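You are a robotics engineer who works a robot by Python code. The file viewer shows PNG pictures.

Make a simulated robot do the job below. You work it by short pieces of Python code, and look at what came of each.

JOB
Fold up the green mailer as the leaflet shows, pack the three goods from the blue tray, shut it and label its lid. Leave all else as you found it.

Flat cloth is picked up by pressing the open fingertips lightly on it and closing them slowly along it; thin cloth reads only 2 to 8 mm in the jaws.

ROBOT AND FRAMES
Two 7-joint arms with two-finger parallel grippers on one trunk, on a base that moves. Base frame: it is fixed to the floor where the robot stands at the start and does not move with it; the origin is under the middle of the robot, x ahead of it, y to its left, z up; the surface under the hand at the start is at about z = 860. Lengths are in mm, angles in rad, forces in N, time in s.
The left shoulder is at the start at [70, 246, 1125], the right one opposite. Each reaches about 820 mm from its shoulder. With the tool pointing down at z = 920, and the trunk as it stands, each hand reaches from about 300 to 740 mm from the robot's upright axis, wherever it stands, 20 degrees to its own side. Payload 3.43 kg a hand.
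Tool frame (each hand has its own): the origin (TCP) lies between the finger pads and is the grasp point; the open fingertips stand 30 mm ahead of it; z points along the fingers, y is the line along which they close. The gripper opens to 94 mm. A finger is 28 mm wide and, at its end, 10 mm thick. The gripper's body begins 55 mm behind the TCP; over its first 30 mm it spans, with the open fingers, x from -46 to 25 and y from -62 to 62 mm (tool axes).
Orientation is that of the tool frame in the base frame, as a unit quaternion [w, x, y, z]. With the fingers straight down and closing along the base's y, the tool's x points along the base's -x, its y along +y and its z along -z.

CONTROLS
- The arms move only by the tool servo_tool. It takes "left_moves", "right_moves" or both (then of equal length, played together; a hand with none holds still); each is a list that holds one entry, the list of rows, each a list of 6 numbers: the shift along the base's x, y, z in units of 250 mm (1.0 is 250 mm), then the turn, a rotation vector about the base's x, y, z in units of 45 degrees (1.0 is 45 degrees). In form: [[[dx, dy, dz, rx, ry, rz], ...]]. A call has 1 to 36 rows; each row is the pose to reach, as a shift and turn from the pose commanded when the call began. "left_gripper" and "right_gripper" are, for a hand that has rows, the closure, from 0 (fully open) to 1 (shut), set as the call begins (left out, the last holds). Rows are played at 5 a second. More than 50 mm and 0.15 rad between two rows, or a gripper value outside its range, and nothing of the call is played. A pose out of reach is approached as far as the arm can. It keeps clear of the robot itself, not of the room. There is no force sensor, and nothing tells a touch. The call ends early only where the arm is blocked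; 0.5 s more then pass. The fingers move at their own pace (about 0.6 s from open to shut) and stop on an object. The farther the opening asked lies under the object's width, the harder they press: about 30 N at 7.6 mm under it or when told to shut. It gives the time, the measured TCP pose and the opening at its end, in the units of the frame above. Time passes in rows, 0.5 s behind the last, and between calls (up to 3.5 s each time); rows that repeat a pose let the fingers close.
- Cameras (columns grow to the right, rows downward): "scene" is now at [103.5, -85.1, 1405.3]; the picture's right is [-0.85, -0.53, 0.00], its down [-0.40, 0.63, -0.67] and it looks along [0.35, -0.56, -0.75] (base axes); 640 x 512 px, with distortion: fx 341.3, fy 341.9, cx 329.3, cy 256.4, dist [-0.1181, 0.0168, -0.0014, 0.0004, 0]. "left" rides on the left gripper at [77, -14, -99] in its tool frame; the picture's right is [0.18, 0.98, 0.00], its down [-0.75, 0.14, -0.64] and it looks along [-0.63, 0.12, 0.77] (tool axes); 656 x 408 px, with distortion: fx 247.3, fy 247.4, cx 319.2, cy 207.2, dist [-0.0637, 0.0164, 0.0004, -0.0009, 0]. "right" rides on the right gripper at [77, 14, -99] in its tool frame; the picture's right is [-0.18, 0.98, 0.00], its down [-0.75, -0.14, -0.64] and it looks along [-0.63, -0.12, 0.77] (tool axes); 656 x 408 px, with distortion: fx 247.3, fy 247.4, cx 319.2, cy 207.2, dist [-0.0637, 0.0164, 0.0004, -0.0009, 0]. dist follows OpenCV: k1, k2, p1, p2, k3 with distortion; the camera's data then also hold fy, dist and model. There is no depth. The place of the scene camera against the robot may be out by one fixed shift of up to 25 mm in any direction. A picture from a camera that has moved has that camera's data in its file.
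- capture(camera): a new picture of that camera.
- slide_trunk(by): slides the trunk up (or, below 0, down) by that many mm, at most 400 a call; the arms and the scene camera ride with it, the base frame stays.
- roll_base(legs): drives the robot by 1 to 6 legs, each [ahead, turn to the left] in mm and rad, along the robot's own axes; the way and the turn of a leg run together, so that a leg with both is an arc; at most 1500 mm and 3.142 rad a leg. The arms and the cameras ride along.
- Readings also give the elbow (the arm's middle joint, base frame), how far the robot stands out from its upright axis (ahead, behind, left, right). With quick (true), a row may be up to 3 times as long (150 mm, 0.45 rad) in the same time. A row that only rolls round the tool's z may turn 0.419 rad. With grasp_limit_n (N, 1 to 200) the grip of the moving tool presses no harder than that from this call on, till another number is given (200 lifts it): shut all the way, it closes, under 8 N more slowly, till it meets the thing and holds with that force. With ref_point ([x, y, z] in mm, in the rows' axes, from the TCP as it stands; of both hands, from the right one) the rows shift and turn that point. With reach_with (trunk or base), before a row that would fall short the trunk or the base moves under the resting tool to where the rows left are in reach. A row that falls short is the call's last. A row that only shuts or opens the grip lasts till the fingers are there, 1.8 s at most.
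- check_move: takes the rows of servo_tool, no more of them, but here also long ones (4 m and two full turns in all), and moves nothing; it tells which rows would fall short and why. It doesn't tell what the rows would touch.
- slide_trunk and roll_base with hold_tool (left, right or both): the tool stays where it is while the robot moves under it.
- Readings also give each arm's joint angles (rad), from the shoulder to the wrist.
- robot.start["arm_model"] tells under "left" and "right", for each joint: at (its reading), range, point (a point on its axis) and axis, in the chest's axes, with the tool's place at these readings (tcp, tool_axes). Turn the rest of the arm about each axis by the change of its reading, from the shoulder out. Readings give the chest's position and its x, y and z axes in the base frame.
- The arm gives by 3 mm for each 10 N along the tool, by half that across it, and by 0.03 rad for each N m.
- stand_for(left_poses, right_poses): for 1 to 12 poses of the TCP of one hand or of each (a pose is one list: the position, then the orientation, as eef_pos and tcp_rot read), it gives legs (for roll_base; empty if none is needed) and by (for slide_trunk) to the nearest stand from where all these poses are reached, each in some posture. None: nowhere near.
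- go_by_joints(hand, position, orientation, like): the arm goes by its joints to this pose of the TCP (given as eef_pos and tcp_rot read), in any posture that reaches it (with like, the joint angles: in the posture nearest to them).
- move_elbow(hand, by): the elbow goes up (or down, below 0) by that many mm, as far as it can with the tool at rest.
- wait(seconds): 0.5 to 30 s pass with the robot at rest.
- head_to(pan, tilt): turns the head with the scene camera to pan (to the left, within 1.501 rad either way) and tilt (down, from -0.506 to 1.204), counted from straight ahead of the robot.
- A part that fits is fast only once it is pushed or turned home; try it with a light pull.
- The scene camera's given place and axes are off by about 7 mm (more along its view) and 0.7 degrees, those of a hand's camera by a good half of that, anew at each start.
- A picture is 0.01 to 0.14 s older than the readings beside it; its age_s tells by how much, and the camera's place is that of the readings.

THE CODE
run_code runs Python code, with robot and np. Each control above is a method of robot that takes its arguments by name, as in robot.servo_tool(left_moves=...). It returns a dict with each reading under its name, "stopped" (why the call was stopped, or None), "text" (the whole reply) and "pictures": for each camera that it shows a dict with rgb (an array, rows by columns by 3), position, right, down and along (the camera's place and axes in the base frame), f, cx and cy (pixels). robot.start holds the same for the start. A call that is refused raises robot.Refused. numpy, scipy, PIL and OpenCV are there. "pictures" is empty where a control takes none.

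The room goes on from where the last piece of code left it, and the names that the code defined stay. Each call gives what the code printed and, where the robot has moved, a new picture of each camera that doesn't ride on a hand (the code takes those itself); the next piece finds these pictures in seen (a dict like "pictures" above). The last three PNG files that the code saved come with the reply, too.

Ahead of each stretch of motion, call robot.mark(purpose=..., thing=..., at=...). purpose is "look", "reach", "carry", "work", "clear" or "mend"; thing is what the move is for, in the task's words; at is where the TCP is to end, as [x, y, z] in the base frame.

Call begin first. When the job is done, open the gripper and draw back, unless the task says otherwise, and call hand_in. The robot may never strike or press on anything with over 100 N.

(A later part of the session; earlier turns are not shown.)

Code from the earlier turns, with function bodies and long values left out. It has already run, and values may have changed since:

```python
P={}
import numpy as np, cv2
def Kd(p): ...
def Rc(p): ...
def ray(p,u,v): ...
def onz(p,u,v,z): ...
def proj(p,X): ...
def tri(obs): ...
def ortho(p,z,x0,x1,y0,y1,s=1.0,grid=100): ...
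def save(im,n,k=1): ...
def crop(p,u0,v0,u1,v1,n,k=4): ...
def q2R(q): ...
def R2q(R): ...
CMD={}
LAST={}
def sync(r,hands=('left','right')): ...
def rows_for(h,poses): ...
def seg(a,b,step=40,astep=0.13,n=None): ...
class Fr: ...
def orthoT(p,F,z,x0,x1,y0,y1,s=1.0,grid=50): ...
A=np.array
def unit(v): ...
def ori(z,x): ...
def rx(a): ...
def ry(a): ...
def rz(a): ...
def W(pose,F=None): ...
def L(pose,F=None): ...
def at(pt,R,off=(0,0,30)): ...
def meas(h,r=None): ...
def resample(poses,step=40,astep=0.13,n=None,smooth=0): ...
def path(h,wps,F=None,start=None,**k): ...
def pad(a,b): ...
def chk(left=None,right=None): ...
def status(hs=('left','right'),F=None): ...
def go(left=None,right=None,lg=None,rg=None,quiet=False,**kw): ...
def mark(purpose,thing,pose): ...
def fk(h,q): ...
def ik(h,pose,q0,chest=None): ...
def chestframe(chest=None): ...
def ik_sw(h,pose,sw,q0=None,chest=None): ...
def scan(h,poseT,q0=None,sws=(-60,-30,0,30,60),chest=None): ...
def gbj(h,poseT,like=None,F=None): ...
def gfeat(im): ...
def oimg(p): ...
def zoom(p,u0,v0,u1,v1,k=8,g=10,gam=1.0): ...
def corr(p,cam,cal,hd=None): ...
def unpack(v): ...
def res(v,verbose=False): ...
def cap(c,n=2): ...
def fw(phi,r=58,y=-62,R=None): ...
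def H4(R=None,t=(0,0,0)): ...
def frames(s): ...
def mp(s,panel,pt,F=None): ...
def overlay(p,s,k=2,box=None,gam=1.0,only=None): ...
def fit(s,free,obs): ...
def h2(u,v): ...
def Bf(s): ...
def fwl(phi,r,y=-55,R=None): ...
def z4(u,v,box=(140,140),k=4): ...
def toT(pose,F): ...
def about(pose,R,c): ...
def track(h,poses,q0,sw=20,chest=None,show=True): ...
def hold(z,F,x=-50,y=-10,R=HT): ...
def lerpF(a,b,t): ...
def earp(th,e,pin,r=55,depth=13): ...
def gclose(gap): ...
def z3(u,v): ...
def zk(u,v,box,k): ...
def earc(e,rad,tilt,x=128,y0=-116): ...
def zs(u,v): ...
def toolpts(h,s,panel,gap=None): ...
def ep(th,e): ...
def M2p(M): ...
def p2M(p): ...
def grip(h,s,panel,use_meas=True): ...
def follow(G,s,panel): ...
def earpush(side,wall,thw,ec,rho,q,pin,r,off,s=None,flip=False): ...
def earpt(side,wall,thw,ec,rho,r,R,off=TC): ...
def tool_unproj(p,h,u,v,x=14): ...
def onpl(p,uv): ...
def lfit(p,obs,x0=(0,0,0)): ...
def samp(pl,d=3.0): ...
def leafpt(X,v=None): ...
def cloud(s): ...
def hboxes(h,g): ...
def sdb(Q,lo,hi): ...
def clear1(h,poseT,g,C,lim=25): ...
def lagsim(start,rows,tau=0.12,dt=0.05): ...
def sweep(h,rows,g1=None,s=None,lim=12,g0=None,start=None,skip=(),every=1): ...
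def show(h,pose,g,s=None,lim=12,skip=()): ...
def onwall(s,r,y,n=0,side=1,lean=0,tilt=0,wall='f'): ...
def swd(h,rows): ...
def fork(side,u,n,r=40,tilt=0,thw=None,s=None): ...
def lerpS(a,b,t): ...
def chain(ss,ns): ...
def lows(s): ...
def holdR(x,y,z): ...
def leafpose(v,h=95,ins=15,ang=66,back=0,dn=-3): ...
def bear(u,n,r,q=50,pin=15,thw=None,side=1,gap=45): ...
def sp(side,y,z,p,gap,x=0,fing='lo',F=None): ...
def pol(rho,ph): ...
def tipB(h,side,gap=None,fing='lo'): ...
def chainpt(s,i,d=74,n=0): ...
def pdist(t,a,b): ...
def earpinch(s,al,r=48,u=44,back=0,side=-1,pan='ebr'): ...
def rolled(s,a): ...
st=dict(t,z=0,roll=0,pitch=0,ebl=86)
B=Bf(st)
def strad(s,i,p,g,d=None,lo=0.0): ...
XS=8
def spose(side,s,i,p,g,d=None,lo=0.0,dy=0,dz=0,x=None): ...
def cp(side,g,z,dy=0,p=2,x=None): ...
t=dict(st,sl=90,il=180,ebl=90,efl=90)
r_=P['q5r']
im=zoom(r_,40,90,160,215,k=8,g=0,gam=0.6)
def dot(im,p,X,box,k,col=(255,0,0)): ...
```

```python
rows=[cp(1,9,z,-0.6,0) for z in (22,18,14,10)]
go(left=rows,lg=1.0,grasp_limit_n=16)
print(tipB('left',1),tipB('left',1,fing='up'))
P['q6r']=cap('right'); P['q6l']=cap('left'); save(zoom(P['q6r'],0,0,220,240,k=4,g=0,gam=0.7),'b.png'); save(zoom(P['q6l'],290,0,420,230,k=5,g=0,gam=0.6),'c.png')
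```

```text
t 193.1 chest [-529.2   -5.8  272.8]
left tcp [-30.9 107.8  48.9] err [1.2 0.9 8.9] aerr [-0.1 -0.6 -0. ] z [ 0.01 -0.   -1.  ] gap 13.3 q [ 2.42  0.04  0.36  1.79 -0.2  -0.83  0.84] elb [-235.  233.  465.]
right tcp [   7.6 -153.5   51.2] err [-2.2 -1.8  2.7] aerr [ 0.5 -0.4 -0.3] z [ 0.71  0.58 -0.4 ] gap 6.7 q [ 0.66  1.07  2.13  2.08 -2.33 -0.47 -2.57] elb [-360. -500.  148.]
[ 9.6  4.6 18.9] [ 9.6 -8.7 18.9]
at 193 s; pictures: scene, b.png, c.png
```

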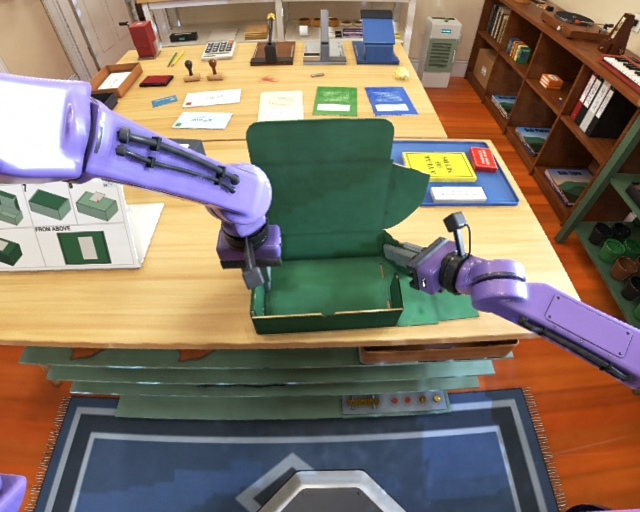

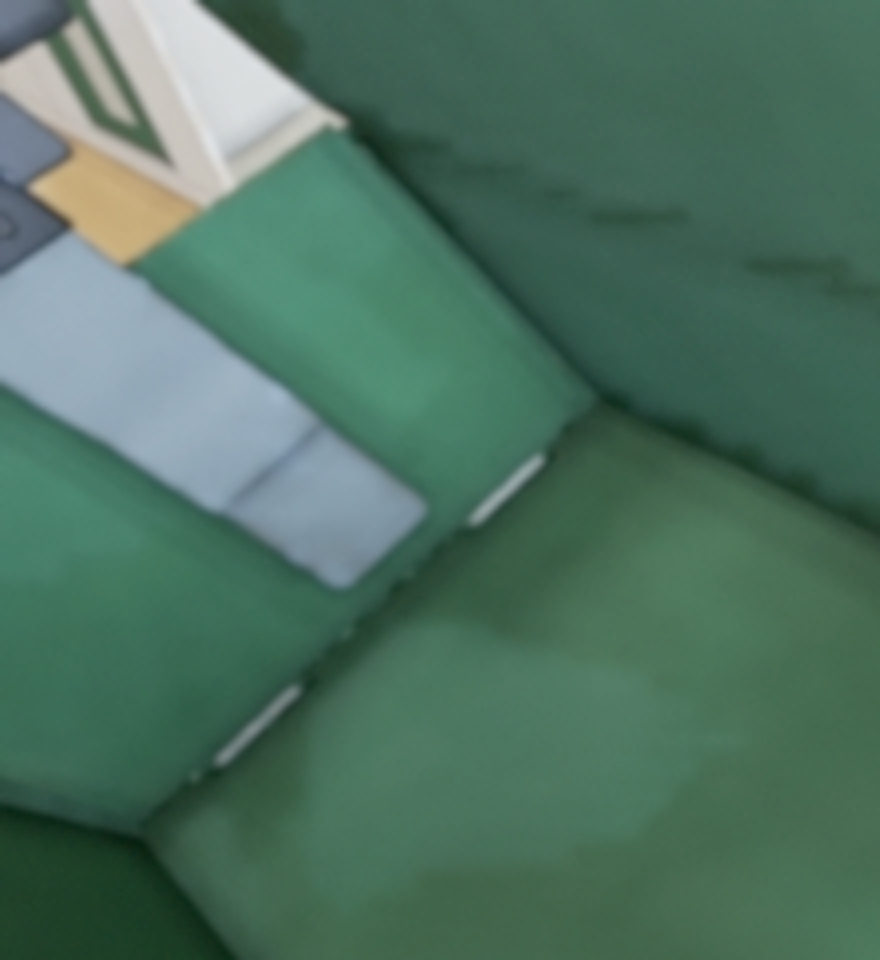

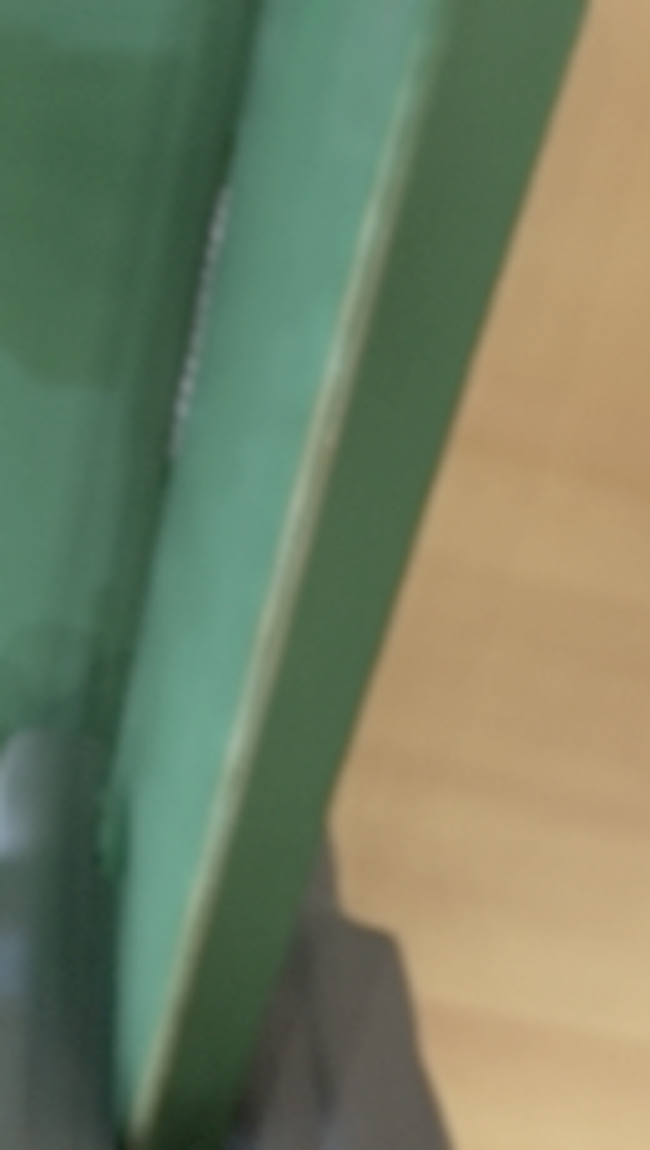

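```python
l_=P['q6l']; bxq=(290,0,420,230)
print('cam',B.l(l_['position']).round(1))
for nm,(u,v),zs_ in [('tab a',(224,195),(3,5,7)),('tab b',(176,450),(3,5,7)),('in top',(348,300),(78,80,82)),('tan/dark',(368,300),(79,81,83)),('out top',(490,300),(77,79,81)),('in top2',(210,800),(78,80,82)),('out top2',(332,800),(77,79,81)),('foot',(247,60),(4,6,8)),('foot2',(135,660),(4,6,8))]:
    print(nm,[ (B.l(onz(l_,*zk(u,v,bxq,5),860+z))-[0,119,0]).round(1).tolist() for z in zs_])
# slot geometry from the earlier close pictures of the right side
for k in ('k7r','k9r'):
    pass
save(overlay(P['k9r'],dict(st,x=-46.7,y=5.8,yaw=2.4,b=9,ebr=88,sl=0,il=0,f=86),8,box=(130,90,250,150),only=['base']),'a.png')
save(overlay(P['n2l'],dict(st,x=-46.7,y=5.8,yaw=2.4,b=9,ebr=88,sl=0,il=0),6,box=(490,0,656,170),only=['base'],gam=0.7),'b.png')
```

```text
cam [-66.9 102.4 141.6]
tab a [[-55.7, -7.5, 3.0], [-55.9, -7.7, 5.0], [-56.1, -7.8, 7.0]]
tab b [[-32.1, -7.2, 3.0], [-32.6, -7.4, 5.0], [-33.1, -7.5, 7.0]]
in top [[-58.9, -6.0, 78.0], [-59.2, -6.3, 80.0], [-59.4, -6.6, 82.0]]
tan/dark [[-59.2, -5.3, 79.0], [-59.5, -5.6, 81.0], [-59.7, -6.0, 83.0]]
out top [[-60.2, 0.6, 77.0], [-60.4, 0.1, 79.0], [-60.6, -0.4, 81.0]]
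in top2 [[-32.5, -6.4, 78.0], [-33.6, -6.7, 80.0], [-34.6, -7.0, 82.0]]
out top2 [[-33.4, 0.9, 77.0], [-34.4, 0.3, 79.0], [-35.5, -0.2, 81.0]]
foot [[-66.4, -8.0, 4.0], [-66.4, -8.1, 6.0], [-66.4, -8.2, 8.0]]
foot2 [[-8.7, -7.2, 4.0], [-9.5, -7.3, 6.0], [-10.4, -7.4, 8.0]]
at 193 s; pictures: a.png, b.png
```

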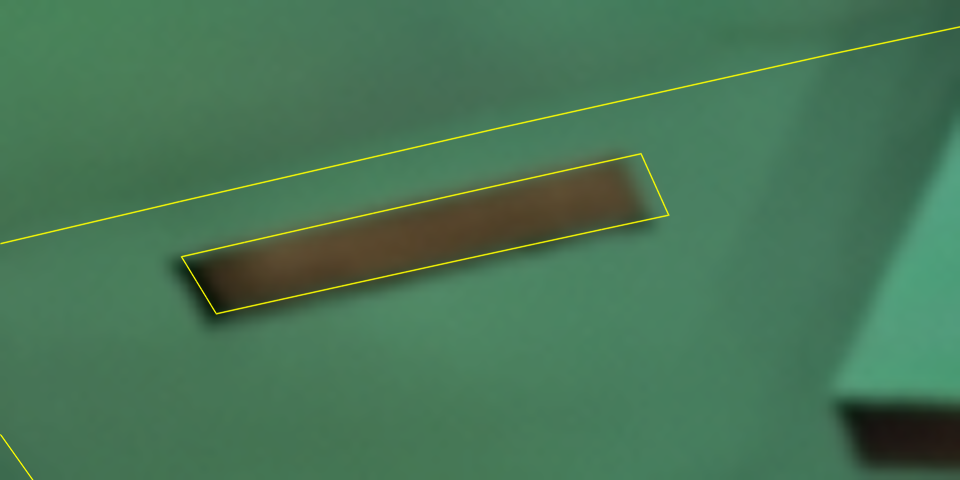

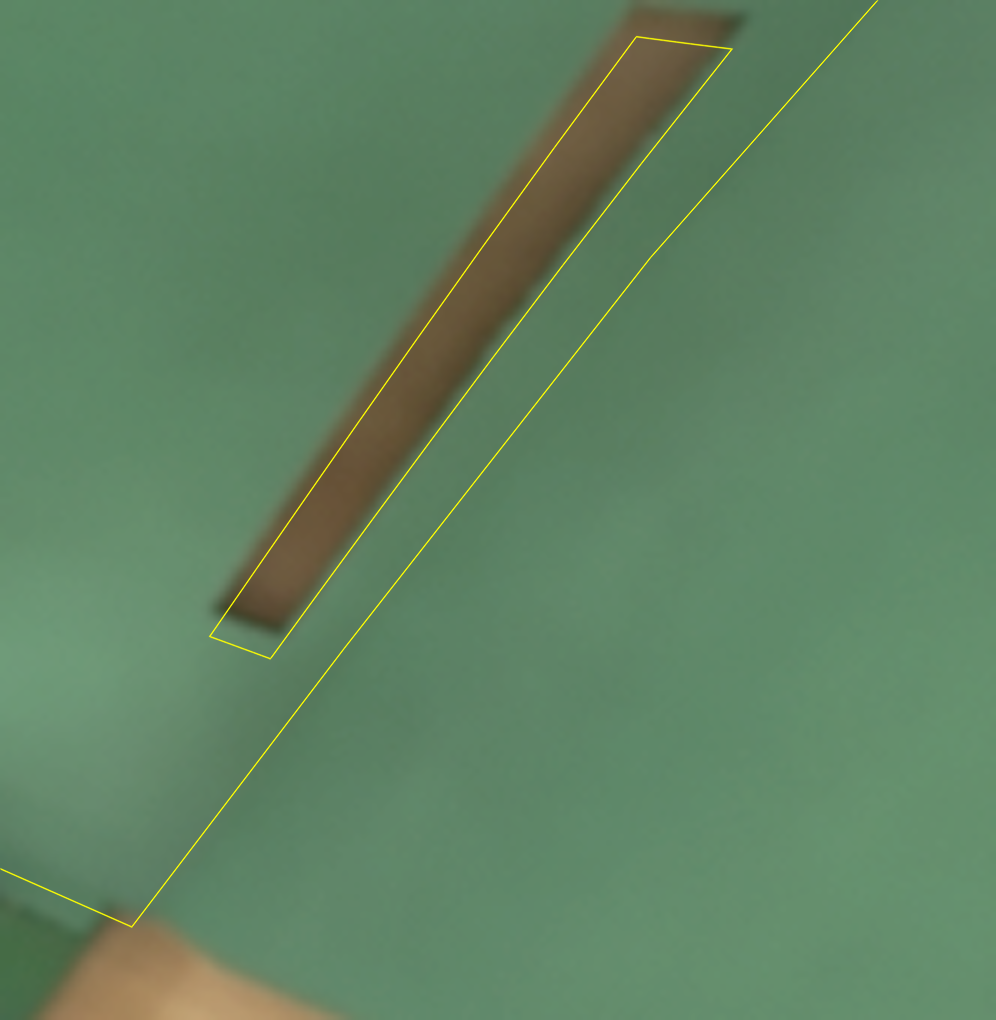

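```python
rows=[cp(1,9,z,-0.6,0) for z in (10,10,8,6)]
go(left=rows,lg=1.0,grasp_limit_n=8)
print(tipB('left',1),tipB('left',1,fing='up'))
P['q7r']=cap('right'); P['q7l']=cap('left'); P['q7s']=cap('scene'); save(zoom(P['q7r'],0,0,220,240,k=4,g=0,gam=0.7),'b.png'); save(zoom(P['q7l'],290,0,420,230,k=5,g=0,gam=0.6),'c.png')
```

```text
t 194.2 chest [-526.8   -6.8  272.3]
left tcp [-30.5 106.4  42.7] err [ 1.7 -0.5  6.7] aerr [ 0.  -0.6  0.1] z [ 0.01  0.   -1.  ] gap 13.5 q [ 2.4   0.04  0.35  1.79 -0.2  -0.81  0.84] elb [-232.  228.  463.]
right tcp [   7.8 -153.6   51.1] err [-2.  -1.8  2.6] aerr [ 0.4 -0.3 -0.3] z [ 0.7   0.58 -0.41] gap 6.7 q [ 0.66  1.08  2.13  2.08 -2.33 -0.47 -2.57] elb [-358. -501.  151.]
[10.   3.3 12.7] [ 10.  -10.2  12.7]
at 194 s; pictures: scene, b.png, c.png
```

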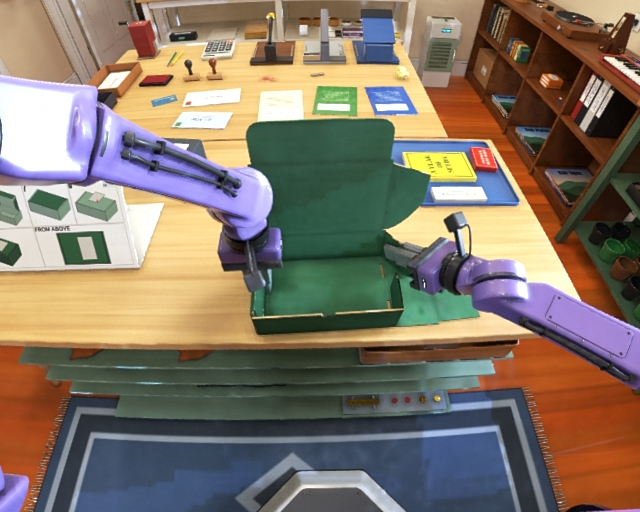

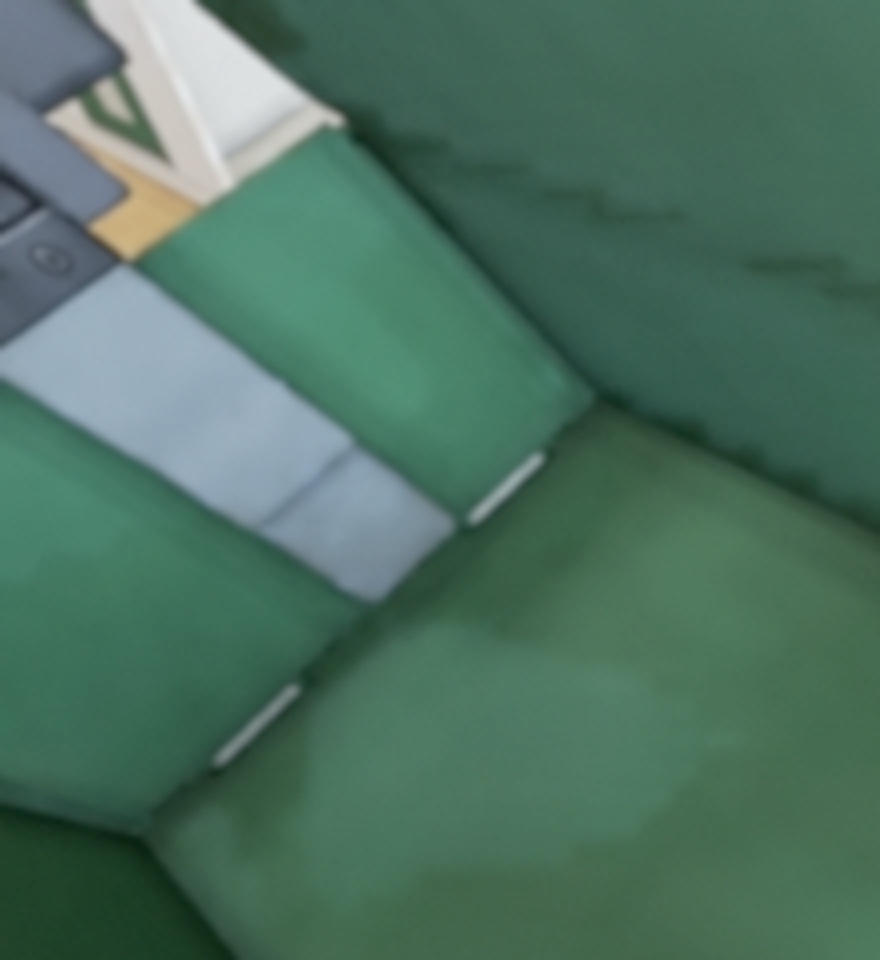

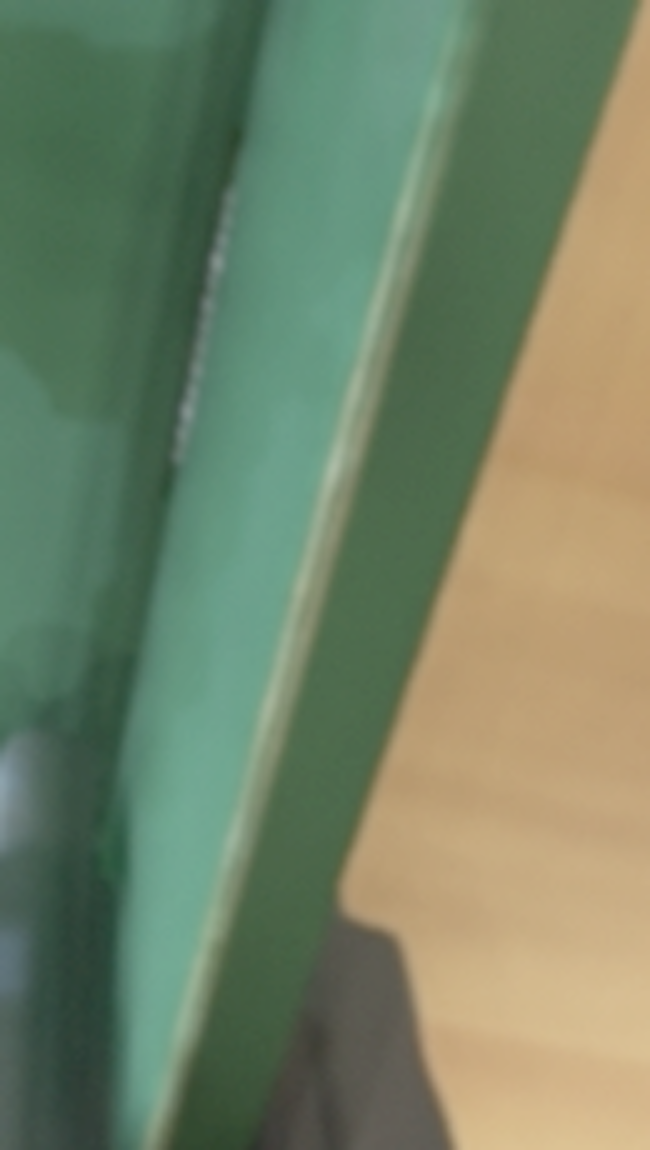

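```python
rows=[cp(1,9,16,-0.6,0)]*2
go(left=rows,lg=gclose(24),grasp_limit_n=200)
print(tipB('left',1),tipB('left',1,fing='up'))
P['q8r']=cap('right'); P['q8l']=cap('left'); P['q8s']=cap('scene'); save(zoom(P['q8r'],0,0,220,240,k=4,g=0,gam=0.7),'b.png'); save(zoom(P['q8l'],270,0,420,230,k=5,g=0,gam=0.6),'c.png')
```

```text
t 195.7 chest [-525.    -7.7  272.3]
left tcp [-30.9 106.2  47.9] err [ 1.2 -0.7  1.9] aerr [-0.2 -0.   0.2] z [ 0. -0. -1.] gap 23.5 q [ 2.42  0.04  0.36  1.79 -0.19 -0.83  0.84] elb [-233.  234.  467.]
right tcp [   8.  -152.9   50.6] err [-1.8 -1.2  2.1] aerr [ 0.4 -0.3  0.2] z [ 0.7   0.59 -0.4 ] gap 6.7 q [ 0.67  1.08  2.12  2.08 -2.33 -0.47 -2.58] elb [-358. -501.  151.]
[ 9.2  8.  17.9] [  9.3 -15.5  17.9]
at 196 s; pictures: scene, b.png, c.png
```

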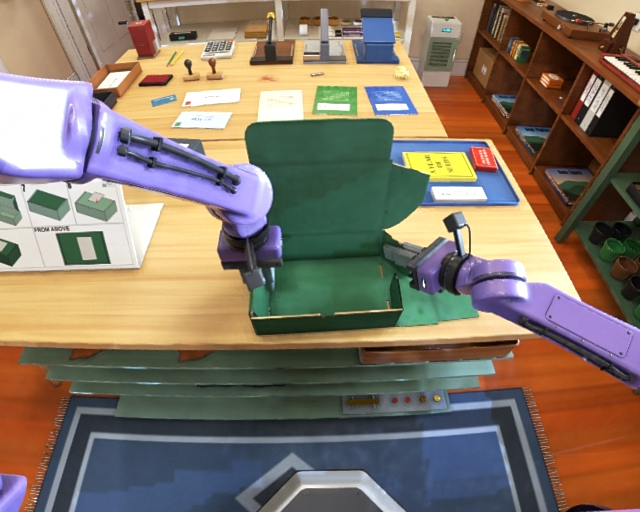

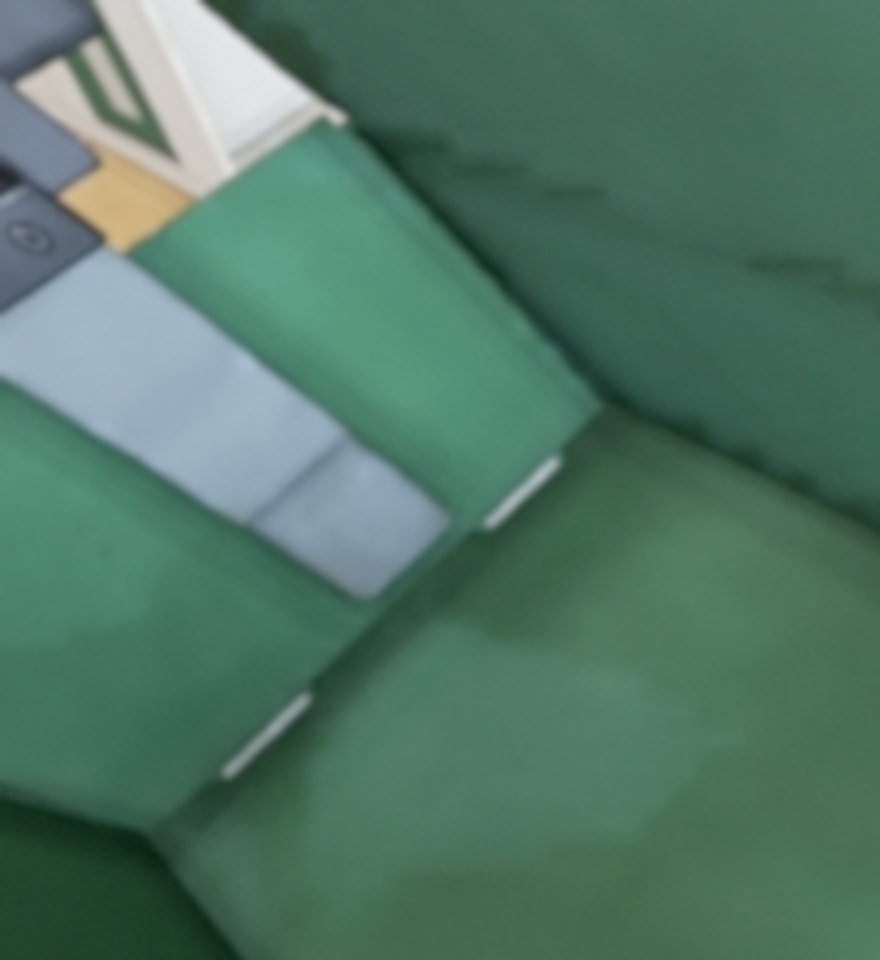

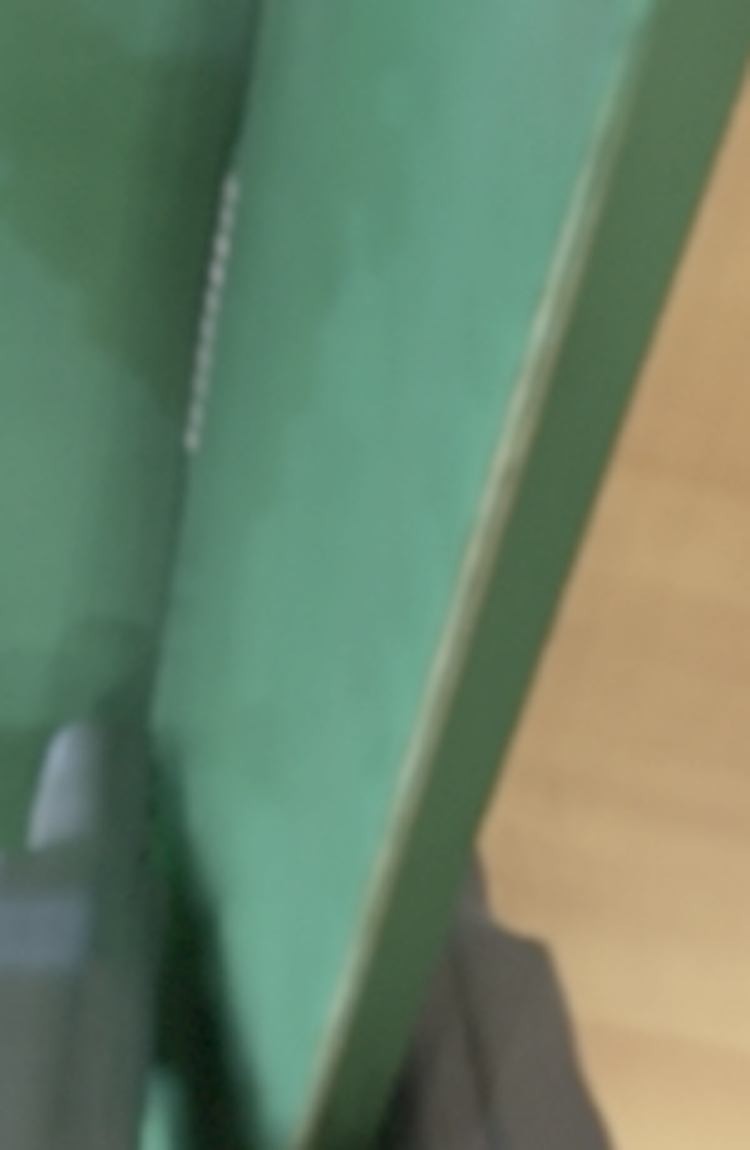

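```python
def strip(p,box,thr=None):
    u0,v0,u1,v1=box; im=p['rgb'][v0:v1,u0:u1].astype(float); w=im[...,0]-0.62*im[...,1]
    w=w-np.median(w); w=np.clip(w-0.35*w.max(),0,None); vv,uu=np.mgrid[v0:v1,u0:u1]
    c=A([(w*uu).sum(),(w*vv).sum()])/w.sum(); return c
for k,br,bl in [('q2',(38,172,75,204),(268,25,285,92)),('q3',(50,170,84,204),(295,28,315,92)),('q5',(50,168,80,198),(318,35,338,95)),('q6',(50,168,80,198),(320,35,340,95)),('q7',(50,168,80,198),(320,35,340,95)),('q8',(50,168,82,200),(303,32,321,95))]:
    cr=strip(P[k+'r'],br); cl=strip(P[k+'l'],bl)
    X,e=tri([(P[k+'r'],*cr),(P[k+'l'],*cl)]); print(k,cr.round(1),cl.round(1),(B.l(X)-[0,119,0]).round(1),np.round(e,1))
```

```text
q2 [ 55.1 187.2] [276.2  57.8] [-45.2 -52.6  28.2] [0.3 0.3]
q3 [ 66.2 186.8] [304.1  57.3] [-45.4 -28.4   9.8] [0.3 0.3]
q5 [ 63.5 181.8] [327.2  62.9] [-45.5  -8.8   5.2] [0.5 0.5]
q6 [ 63.8 180.9] [329.4  63.4] [-45.6  -7.8   5.9] [0.3 0.3]
q7 [ 63.5 181. ] [329.9  66.5] [-44.8  -8.7   6.5] [1. 1.]
q8 [ 66.5 183.2] [312.1  59.2] [-45.4 -17.9   5.8] [0.2 0.2]
at 196 s; pictures: none, as the robot has not moved
```

```python
def palm(side,beta,zr,xr=-36,yc=-3.2,F=None):
    "hand astride the side wall, leant beta toward the robot, the palm's front edge at (xr, zr)"
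    R=ry(-beta)*ori([0,0,-1],[-1,0,0])
    return W(at([xr,side*(119+yc),zr],R,(25,0,-55)),F or B)
pp=palm(1,25,87); q=L(pp,B); print(q[0].round(1),q[1].apply([0,0,1]).round(2),(q[0]+q[1].apply([14,0,29])).round(1))
rows=resample([CMD['left'],pp],astep=0.1)
t=dict(st,sl=90,il=180,ebl=90,efl=90)
sweep('left',rows+[palm(1,25,78)],14,s=t,lim=15); chk(left=rows+[palm(1,25,66)])
```

```text
[  9.9 115.8  47.7] [ 0.42  0.   -0.91] [  9.5 115.8  15.5]
left 6 rows: body/gl -0.2[9.0], body/il -0.2[9.0], body/sl -0.1[9.0], body/efl 0.7[9.0], f+/sl 3.8[9.0], f+/gl 3.8[9.0], f-/base 4.2[9.0], cam/f 4.3[9.0], f-/il 4.4[0.8], f-/gl 4.4[0.8], f+/base 5.7[9.0], f+/table 5.7[9.0], f-/table 5.7[9.0], f+/ebl 5.8[9.0], f+/efl 5.8[9.0], cam/sl 6.1[9.0], cam/efl 6.3[9.0], cam/gl 7.8[9.0], cam/il 7.8[9.0], f-/ebl 7.9[0.8], f-/efl 8.0[0.8], f+/il 9.3[9.0], f-/sl 9.9[0.8]
every row is in reach
at 196 s; pictures: scene
```

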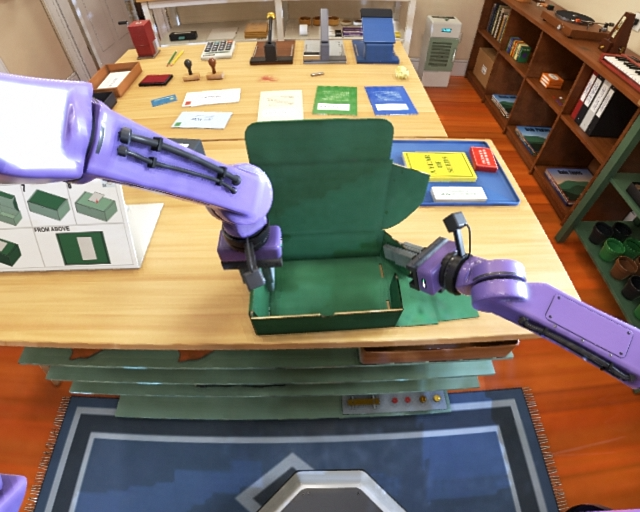

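```python
mark('work','left inner wall of the mailer',palm(1,25,78))
go(left=rows,quiet=True)
go(left=[pp]*2,lg=1.0,grasp_limit_n=12)
def palmpt(h,side):
    m=L(meas(h),B); q=m[0]+m[1].apply([25,0,-55]); return A([q[0],side*q[1]-119,q[2]]).round(1)
print(palmpt('left',1))
P['q9r']=cap('right'); save(zoom(P['q9r'],0,0,220,280,k=4,g=0,gam=0.7),'a.png')
go(left=[palm(1,25,z) for z in (82,77,72,68)],lg=1.0,grasp_limit_n=12)
print(palmpt('left',1))
P['q10r']=cap('right'); P['q10l']=cap('left'); P['q10s']=cap('scene'); save(zoom(P['q10r'],0,0,220,280,k=4,g=0,gam=0.7),'b.png'); save(zoom(P['q10l'],164,0,492,300,k=3,g=0,gam=0.6),'c.png')
```

```text
t 199.0 chest [-525.5   -5.8  272.4]
left tcp [-31.5 109.9  47.6] err [-1.2  3.3 -0.1] aerr [-0.2 -0.2 -0.1] z [ 0.43  0.   -0.9 ] gap 15.0 q [ 2.54  0.01  0.37  2.1  -1.36 -0.4   1.8 ] elb [-261.  222.  491.]
right tcp [   8.9 -152.7   49.7] err [-0.9 -1.   1.2] aerr [ 0.6 -0.5 -0.2] z [ 0.71  0.59 -0.4 ] gap 6.7 q [ 0.66  1.08  2.13  2.08 -2.34 -0.47 -2.57] elb [-357. -500.  149.]
[-37.3   0.4  86.7]
t 200.8 chest [-527.8   -6.7  272.9]
left tcp [-31.2 108.8  37.4] err [-1.   2.2  8.7] aerr [-0.1  1.3 -0.1] z [ 0.4   0.01 -0.92] gap 13.3 q [ 2.5   0.01  0.36  2.07 -1.32 -0.39  1.74] elb [-252.  227.  486.]
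right tcp [   9.3 -152.9   49.9] err [-0.6 -1.1  1.4] aerr [ 0.6 -0.6 -0.1] z [ 0.71  0.59 -0.4 ] gap 6.7 q [ 0.66  1.07  2.13  2.08 -2.34 -0.47 -2.57] elb [-357. -500.  149.]
[-36.   -0.9  77.7]
at 201 s; pictures: scene, a.png, b.png, c.png
```

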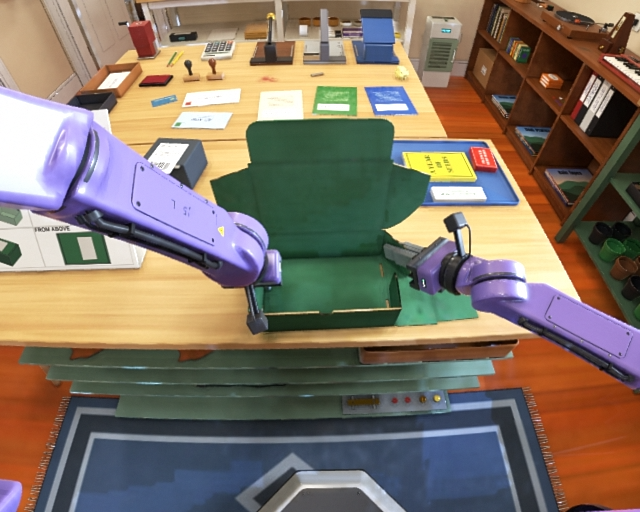

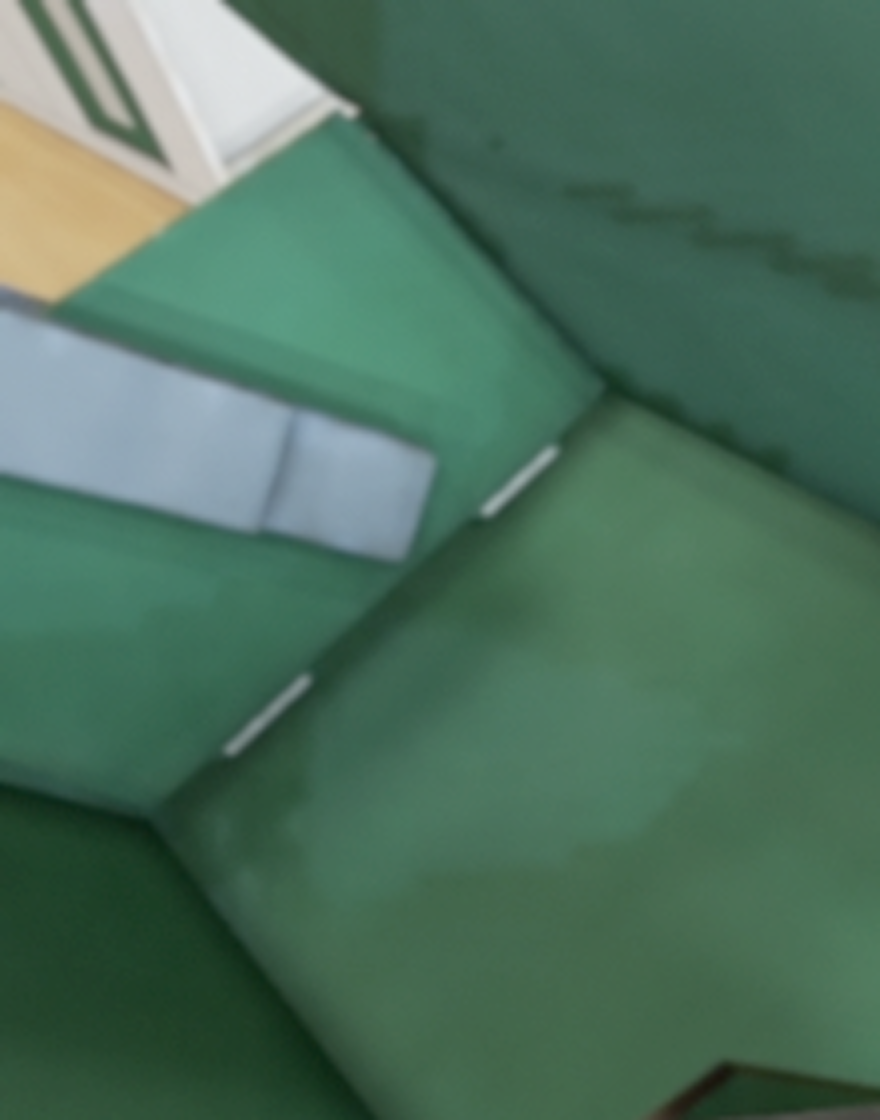

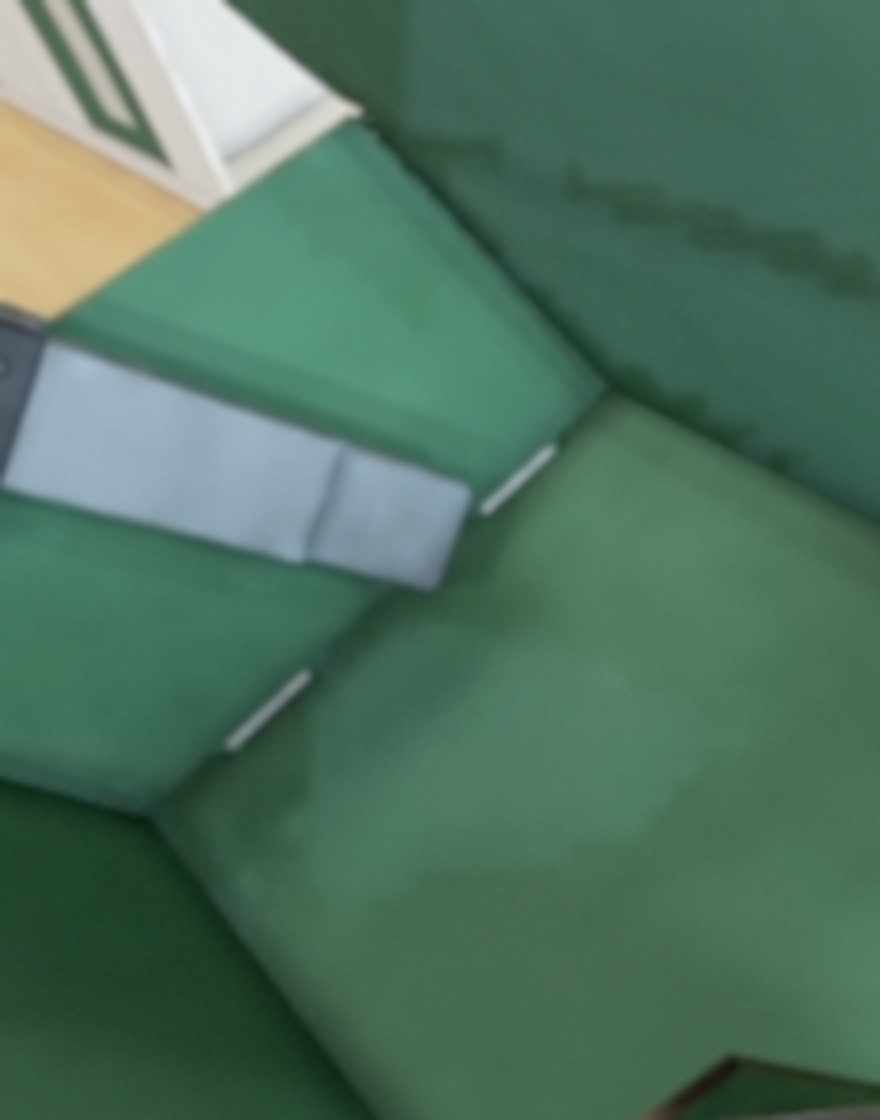

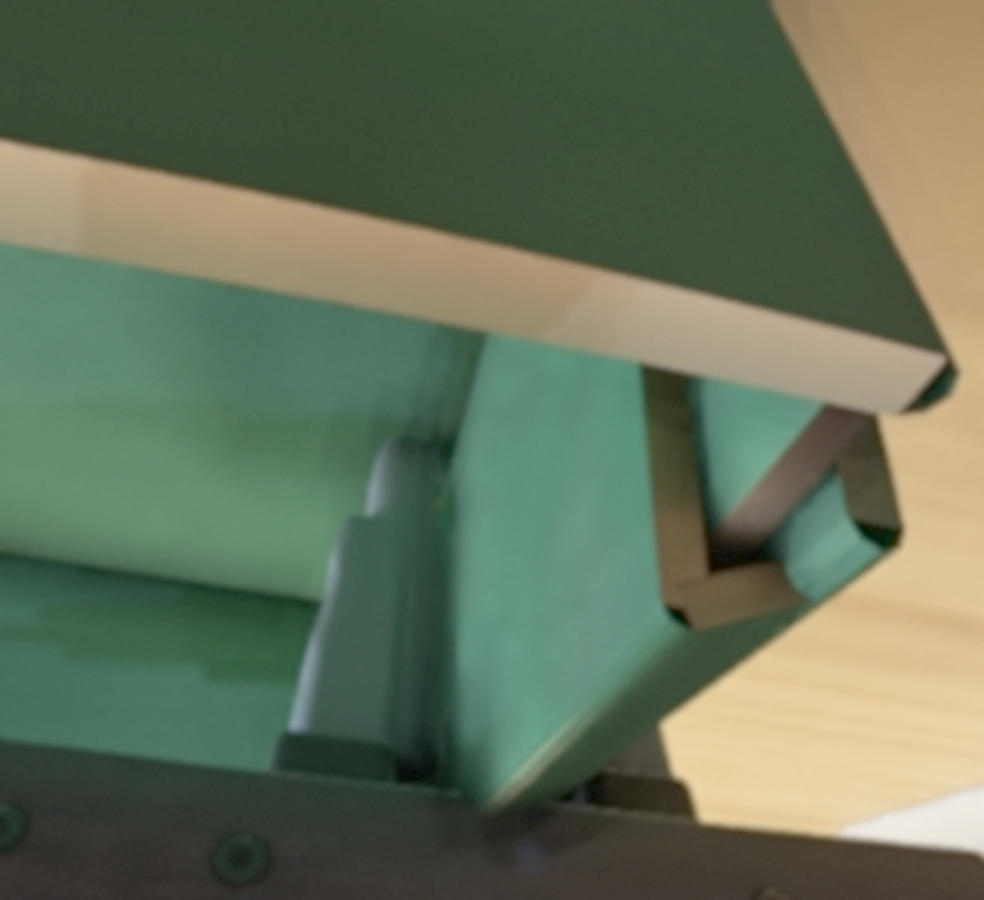

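```python
def palm(side,beta,zr,xr=-36,yc=-3.2,roll=0,F=None):
    "hand astride the side wall, leant beta toward the robot, the palm's front edge at (xr, zr); roll>0 swings the fingertips outward"
    R=rx(side*roll)*ry(-beta)*ori([0,0,-1],[-1,0,0])
    return W(at([xr,side*(119+yc),zr],R,(25,0,-55)),F or B)
q=L(palm(1,25,78,roll=3),B); print((q[0]+q[1].apply([0,0,30])).round(1))
go(left=[palm(1,25,77,yc=-1,roll=0),palm(1,25,78,yc=0,roll=1.5),palm(1,25,78,yc=0.5,roll=3)],lg=1.0,grasp_limit_n=18)
print(palmpt('left',1),tipB('left',1,fing='up'))
P['q11r']=cap('right'); P['q11l']=cap('left'); save(zoom(P['q11r'],0,0,220,280,k=4,g=0,gam=0.7),'b.png'); save(zoom(P['q11l'],164,0,492,300,k=3,g=0,gam=0.6),'c.png')
```

```text
[ 22.6 119.3  11.6]
t 202.6 chest [-526.4   -7.3  272.2]
left tcp [-32.7 110.1  39.2] err [-2.4 -2.3  0.4] aerr [-1.5  0.9 -0.2] z [ 0.41  0.03 -0.91] gap 13.3 q [ 2.52  0.    0.37  2.08 -1.31 -0.42  1.74] elb [-252.  223.  483.]
right tcp [   9.  -151.9   51.1] err [-0.8 -0.2  2.6] aerr [ 1.  -0.7  0.2] z [ 0.7   0.59 -0.4 ] gap 6.7 q [ 0.66  1.07  2.13  2.08 -2.34 -0.46 -2.58] elb [-357. -500.  149.]
[-37.7  -0.5  79.2] [19.7 -5.7 11.6]
at 203 s; pictures: scene, b.png, c.png
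```

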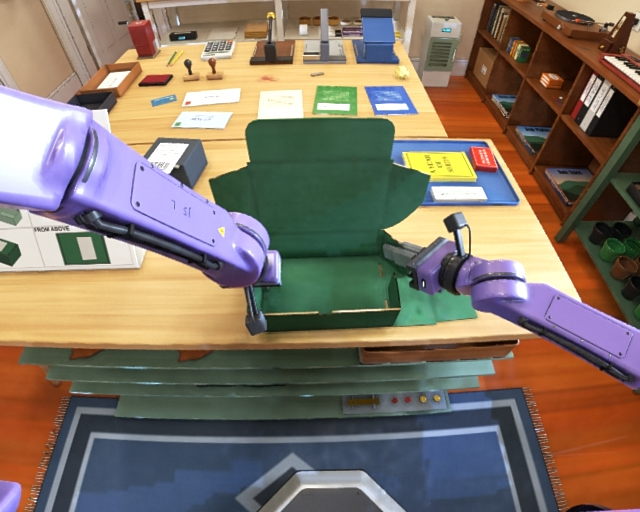

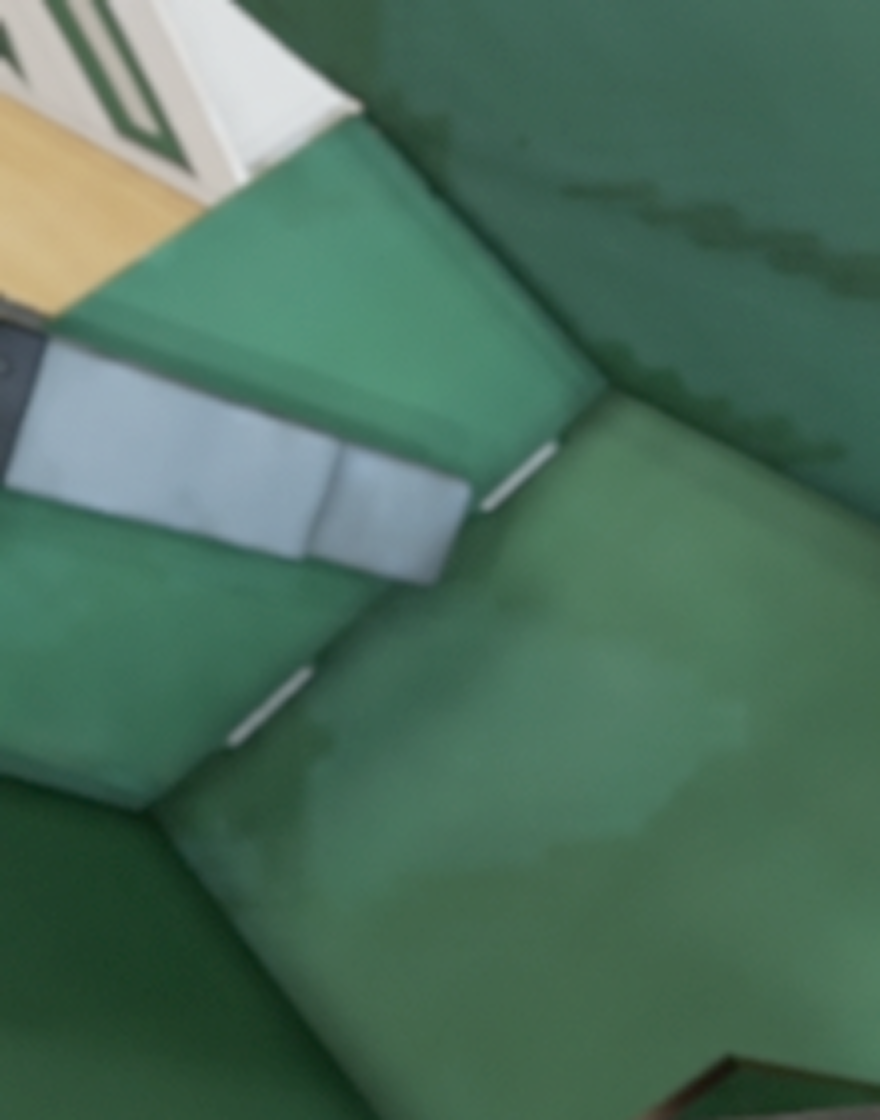

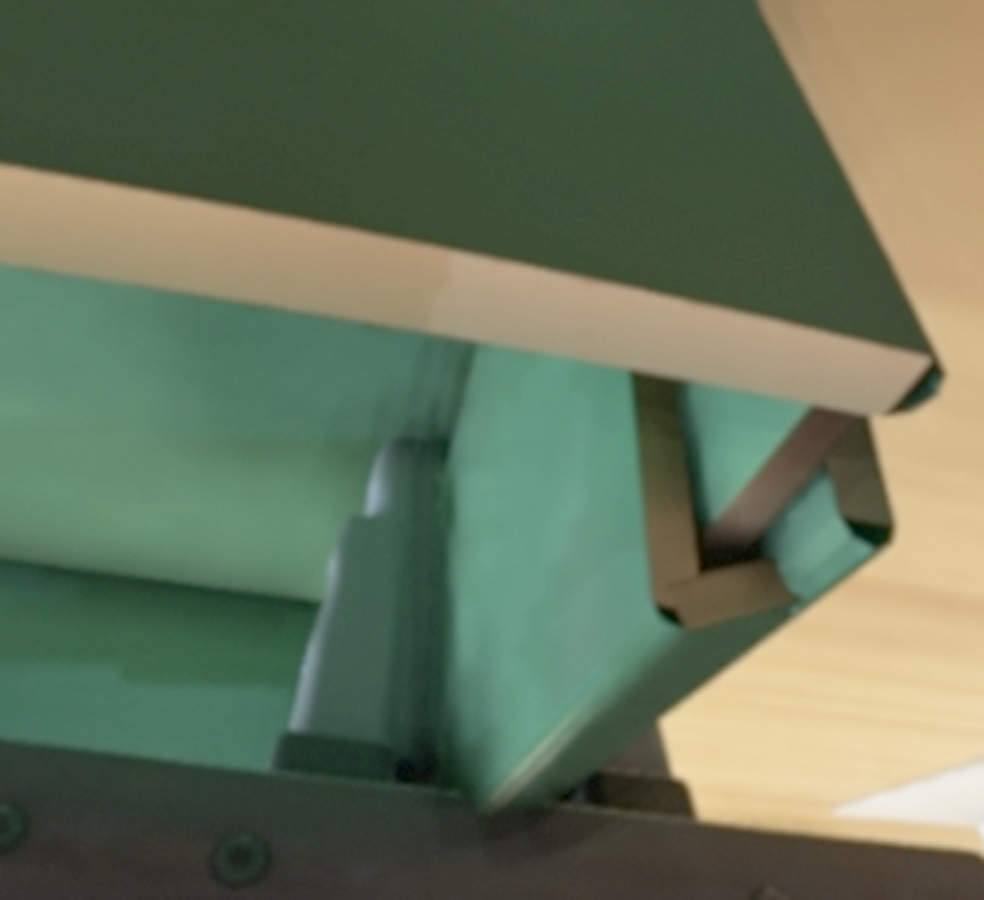

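```python
import inspect
print(st)
for k in ['left','right']:
    print(k, CMD[k] if isinstance(CMD,dict) else CMD)
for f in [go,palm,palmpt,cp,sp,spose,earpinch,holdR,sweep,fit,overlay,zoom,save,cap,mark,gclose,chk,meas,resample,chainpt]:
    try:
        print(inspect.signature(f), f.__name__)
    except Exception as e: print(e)
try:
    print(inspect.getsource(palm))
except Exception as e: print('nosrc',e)
P['a0s']=cap('scene');P['a0r']=cap('right');P['a0l']=cap('left')
save(P['a0s']['rgb'],'a.png',2);save(P['a0r']['rgb'],'b.png',2);save(P['a0l']['rgb'],'c.png',2)
```

```text
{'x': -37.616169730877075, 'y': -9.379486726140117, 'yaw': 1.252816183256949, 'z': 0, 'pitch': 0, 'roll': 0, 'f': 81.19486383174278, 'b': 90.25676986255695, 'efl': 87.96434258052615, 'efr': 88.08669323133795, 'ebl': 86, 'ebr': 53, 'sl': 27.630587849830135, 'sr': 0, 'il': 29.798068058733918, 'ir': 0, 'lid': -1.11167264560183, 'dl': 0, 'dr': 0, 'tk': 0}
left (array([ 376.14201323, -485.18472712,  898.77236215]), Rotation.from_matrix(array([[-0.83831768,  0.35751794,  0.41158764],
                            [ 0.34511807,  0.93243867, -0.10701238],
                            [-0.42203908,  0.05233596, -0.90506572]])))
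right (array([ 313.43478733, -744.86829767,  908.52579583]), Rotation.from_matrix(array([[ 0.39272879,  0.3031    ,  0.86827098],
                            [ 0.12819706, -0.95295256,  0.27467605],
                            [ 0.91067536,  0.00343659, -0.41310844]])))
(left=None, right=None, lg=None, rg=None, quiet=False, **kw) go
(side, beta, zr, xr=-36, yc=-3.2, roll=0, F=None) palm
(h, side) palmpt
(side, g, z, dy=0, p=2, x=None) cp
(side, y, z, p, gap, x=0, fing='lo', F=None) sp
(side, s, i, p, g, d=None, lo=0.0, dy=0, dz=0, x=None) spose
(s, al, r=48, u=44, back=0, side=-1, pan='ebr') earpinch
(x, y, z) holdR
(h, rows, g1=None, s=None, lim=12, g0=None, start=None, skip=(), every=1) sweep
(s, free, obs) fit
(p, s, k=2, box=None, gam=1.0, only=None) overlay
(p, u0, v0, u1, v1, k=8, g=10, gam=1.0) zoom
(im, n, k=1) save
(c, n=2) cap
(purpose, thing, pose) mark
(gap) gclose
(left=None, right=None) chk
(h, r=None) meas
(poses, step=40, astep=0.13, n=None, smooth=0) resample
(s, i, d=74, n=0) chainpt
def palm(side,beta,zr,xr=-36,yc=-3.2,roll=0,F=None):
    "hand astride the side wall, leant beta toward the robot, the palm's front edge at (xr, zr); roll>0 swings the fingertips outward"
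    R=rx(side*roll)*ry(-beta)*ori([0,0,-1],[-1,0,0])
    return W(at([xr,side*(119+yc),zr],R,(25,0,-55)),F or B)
at 203 s; pictures: a.png, b.png, c.png
```

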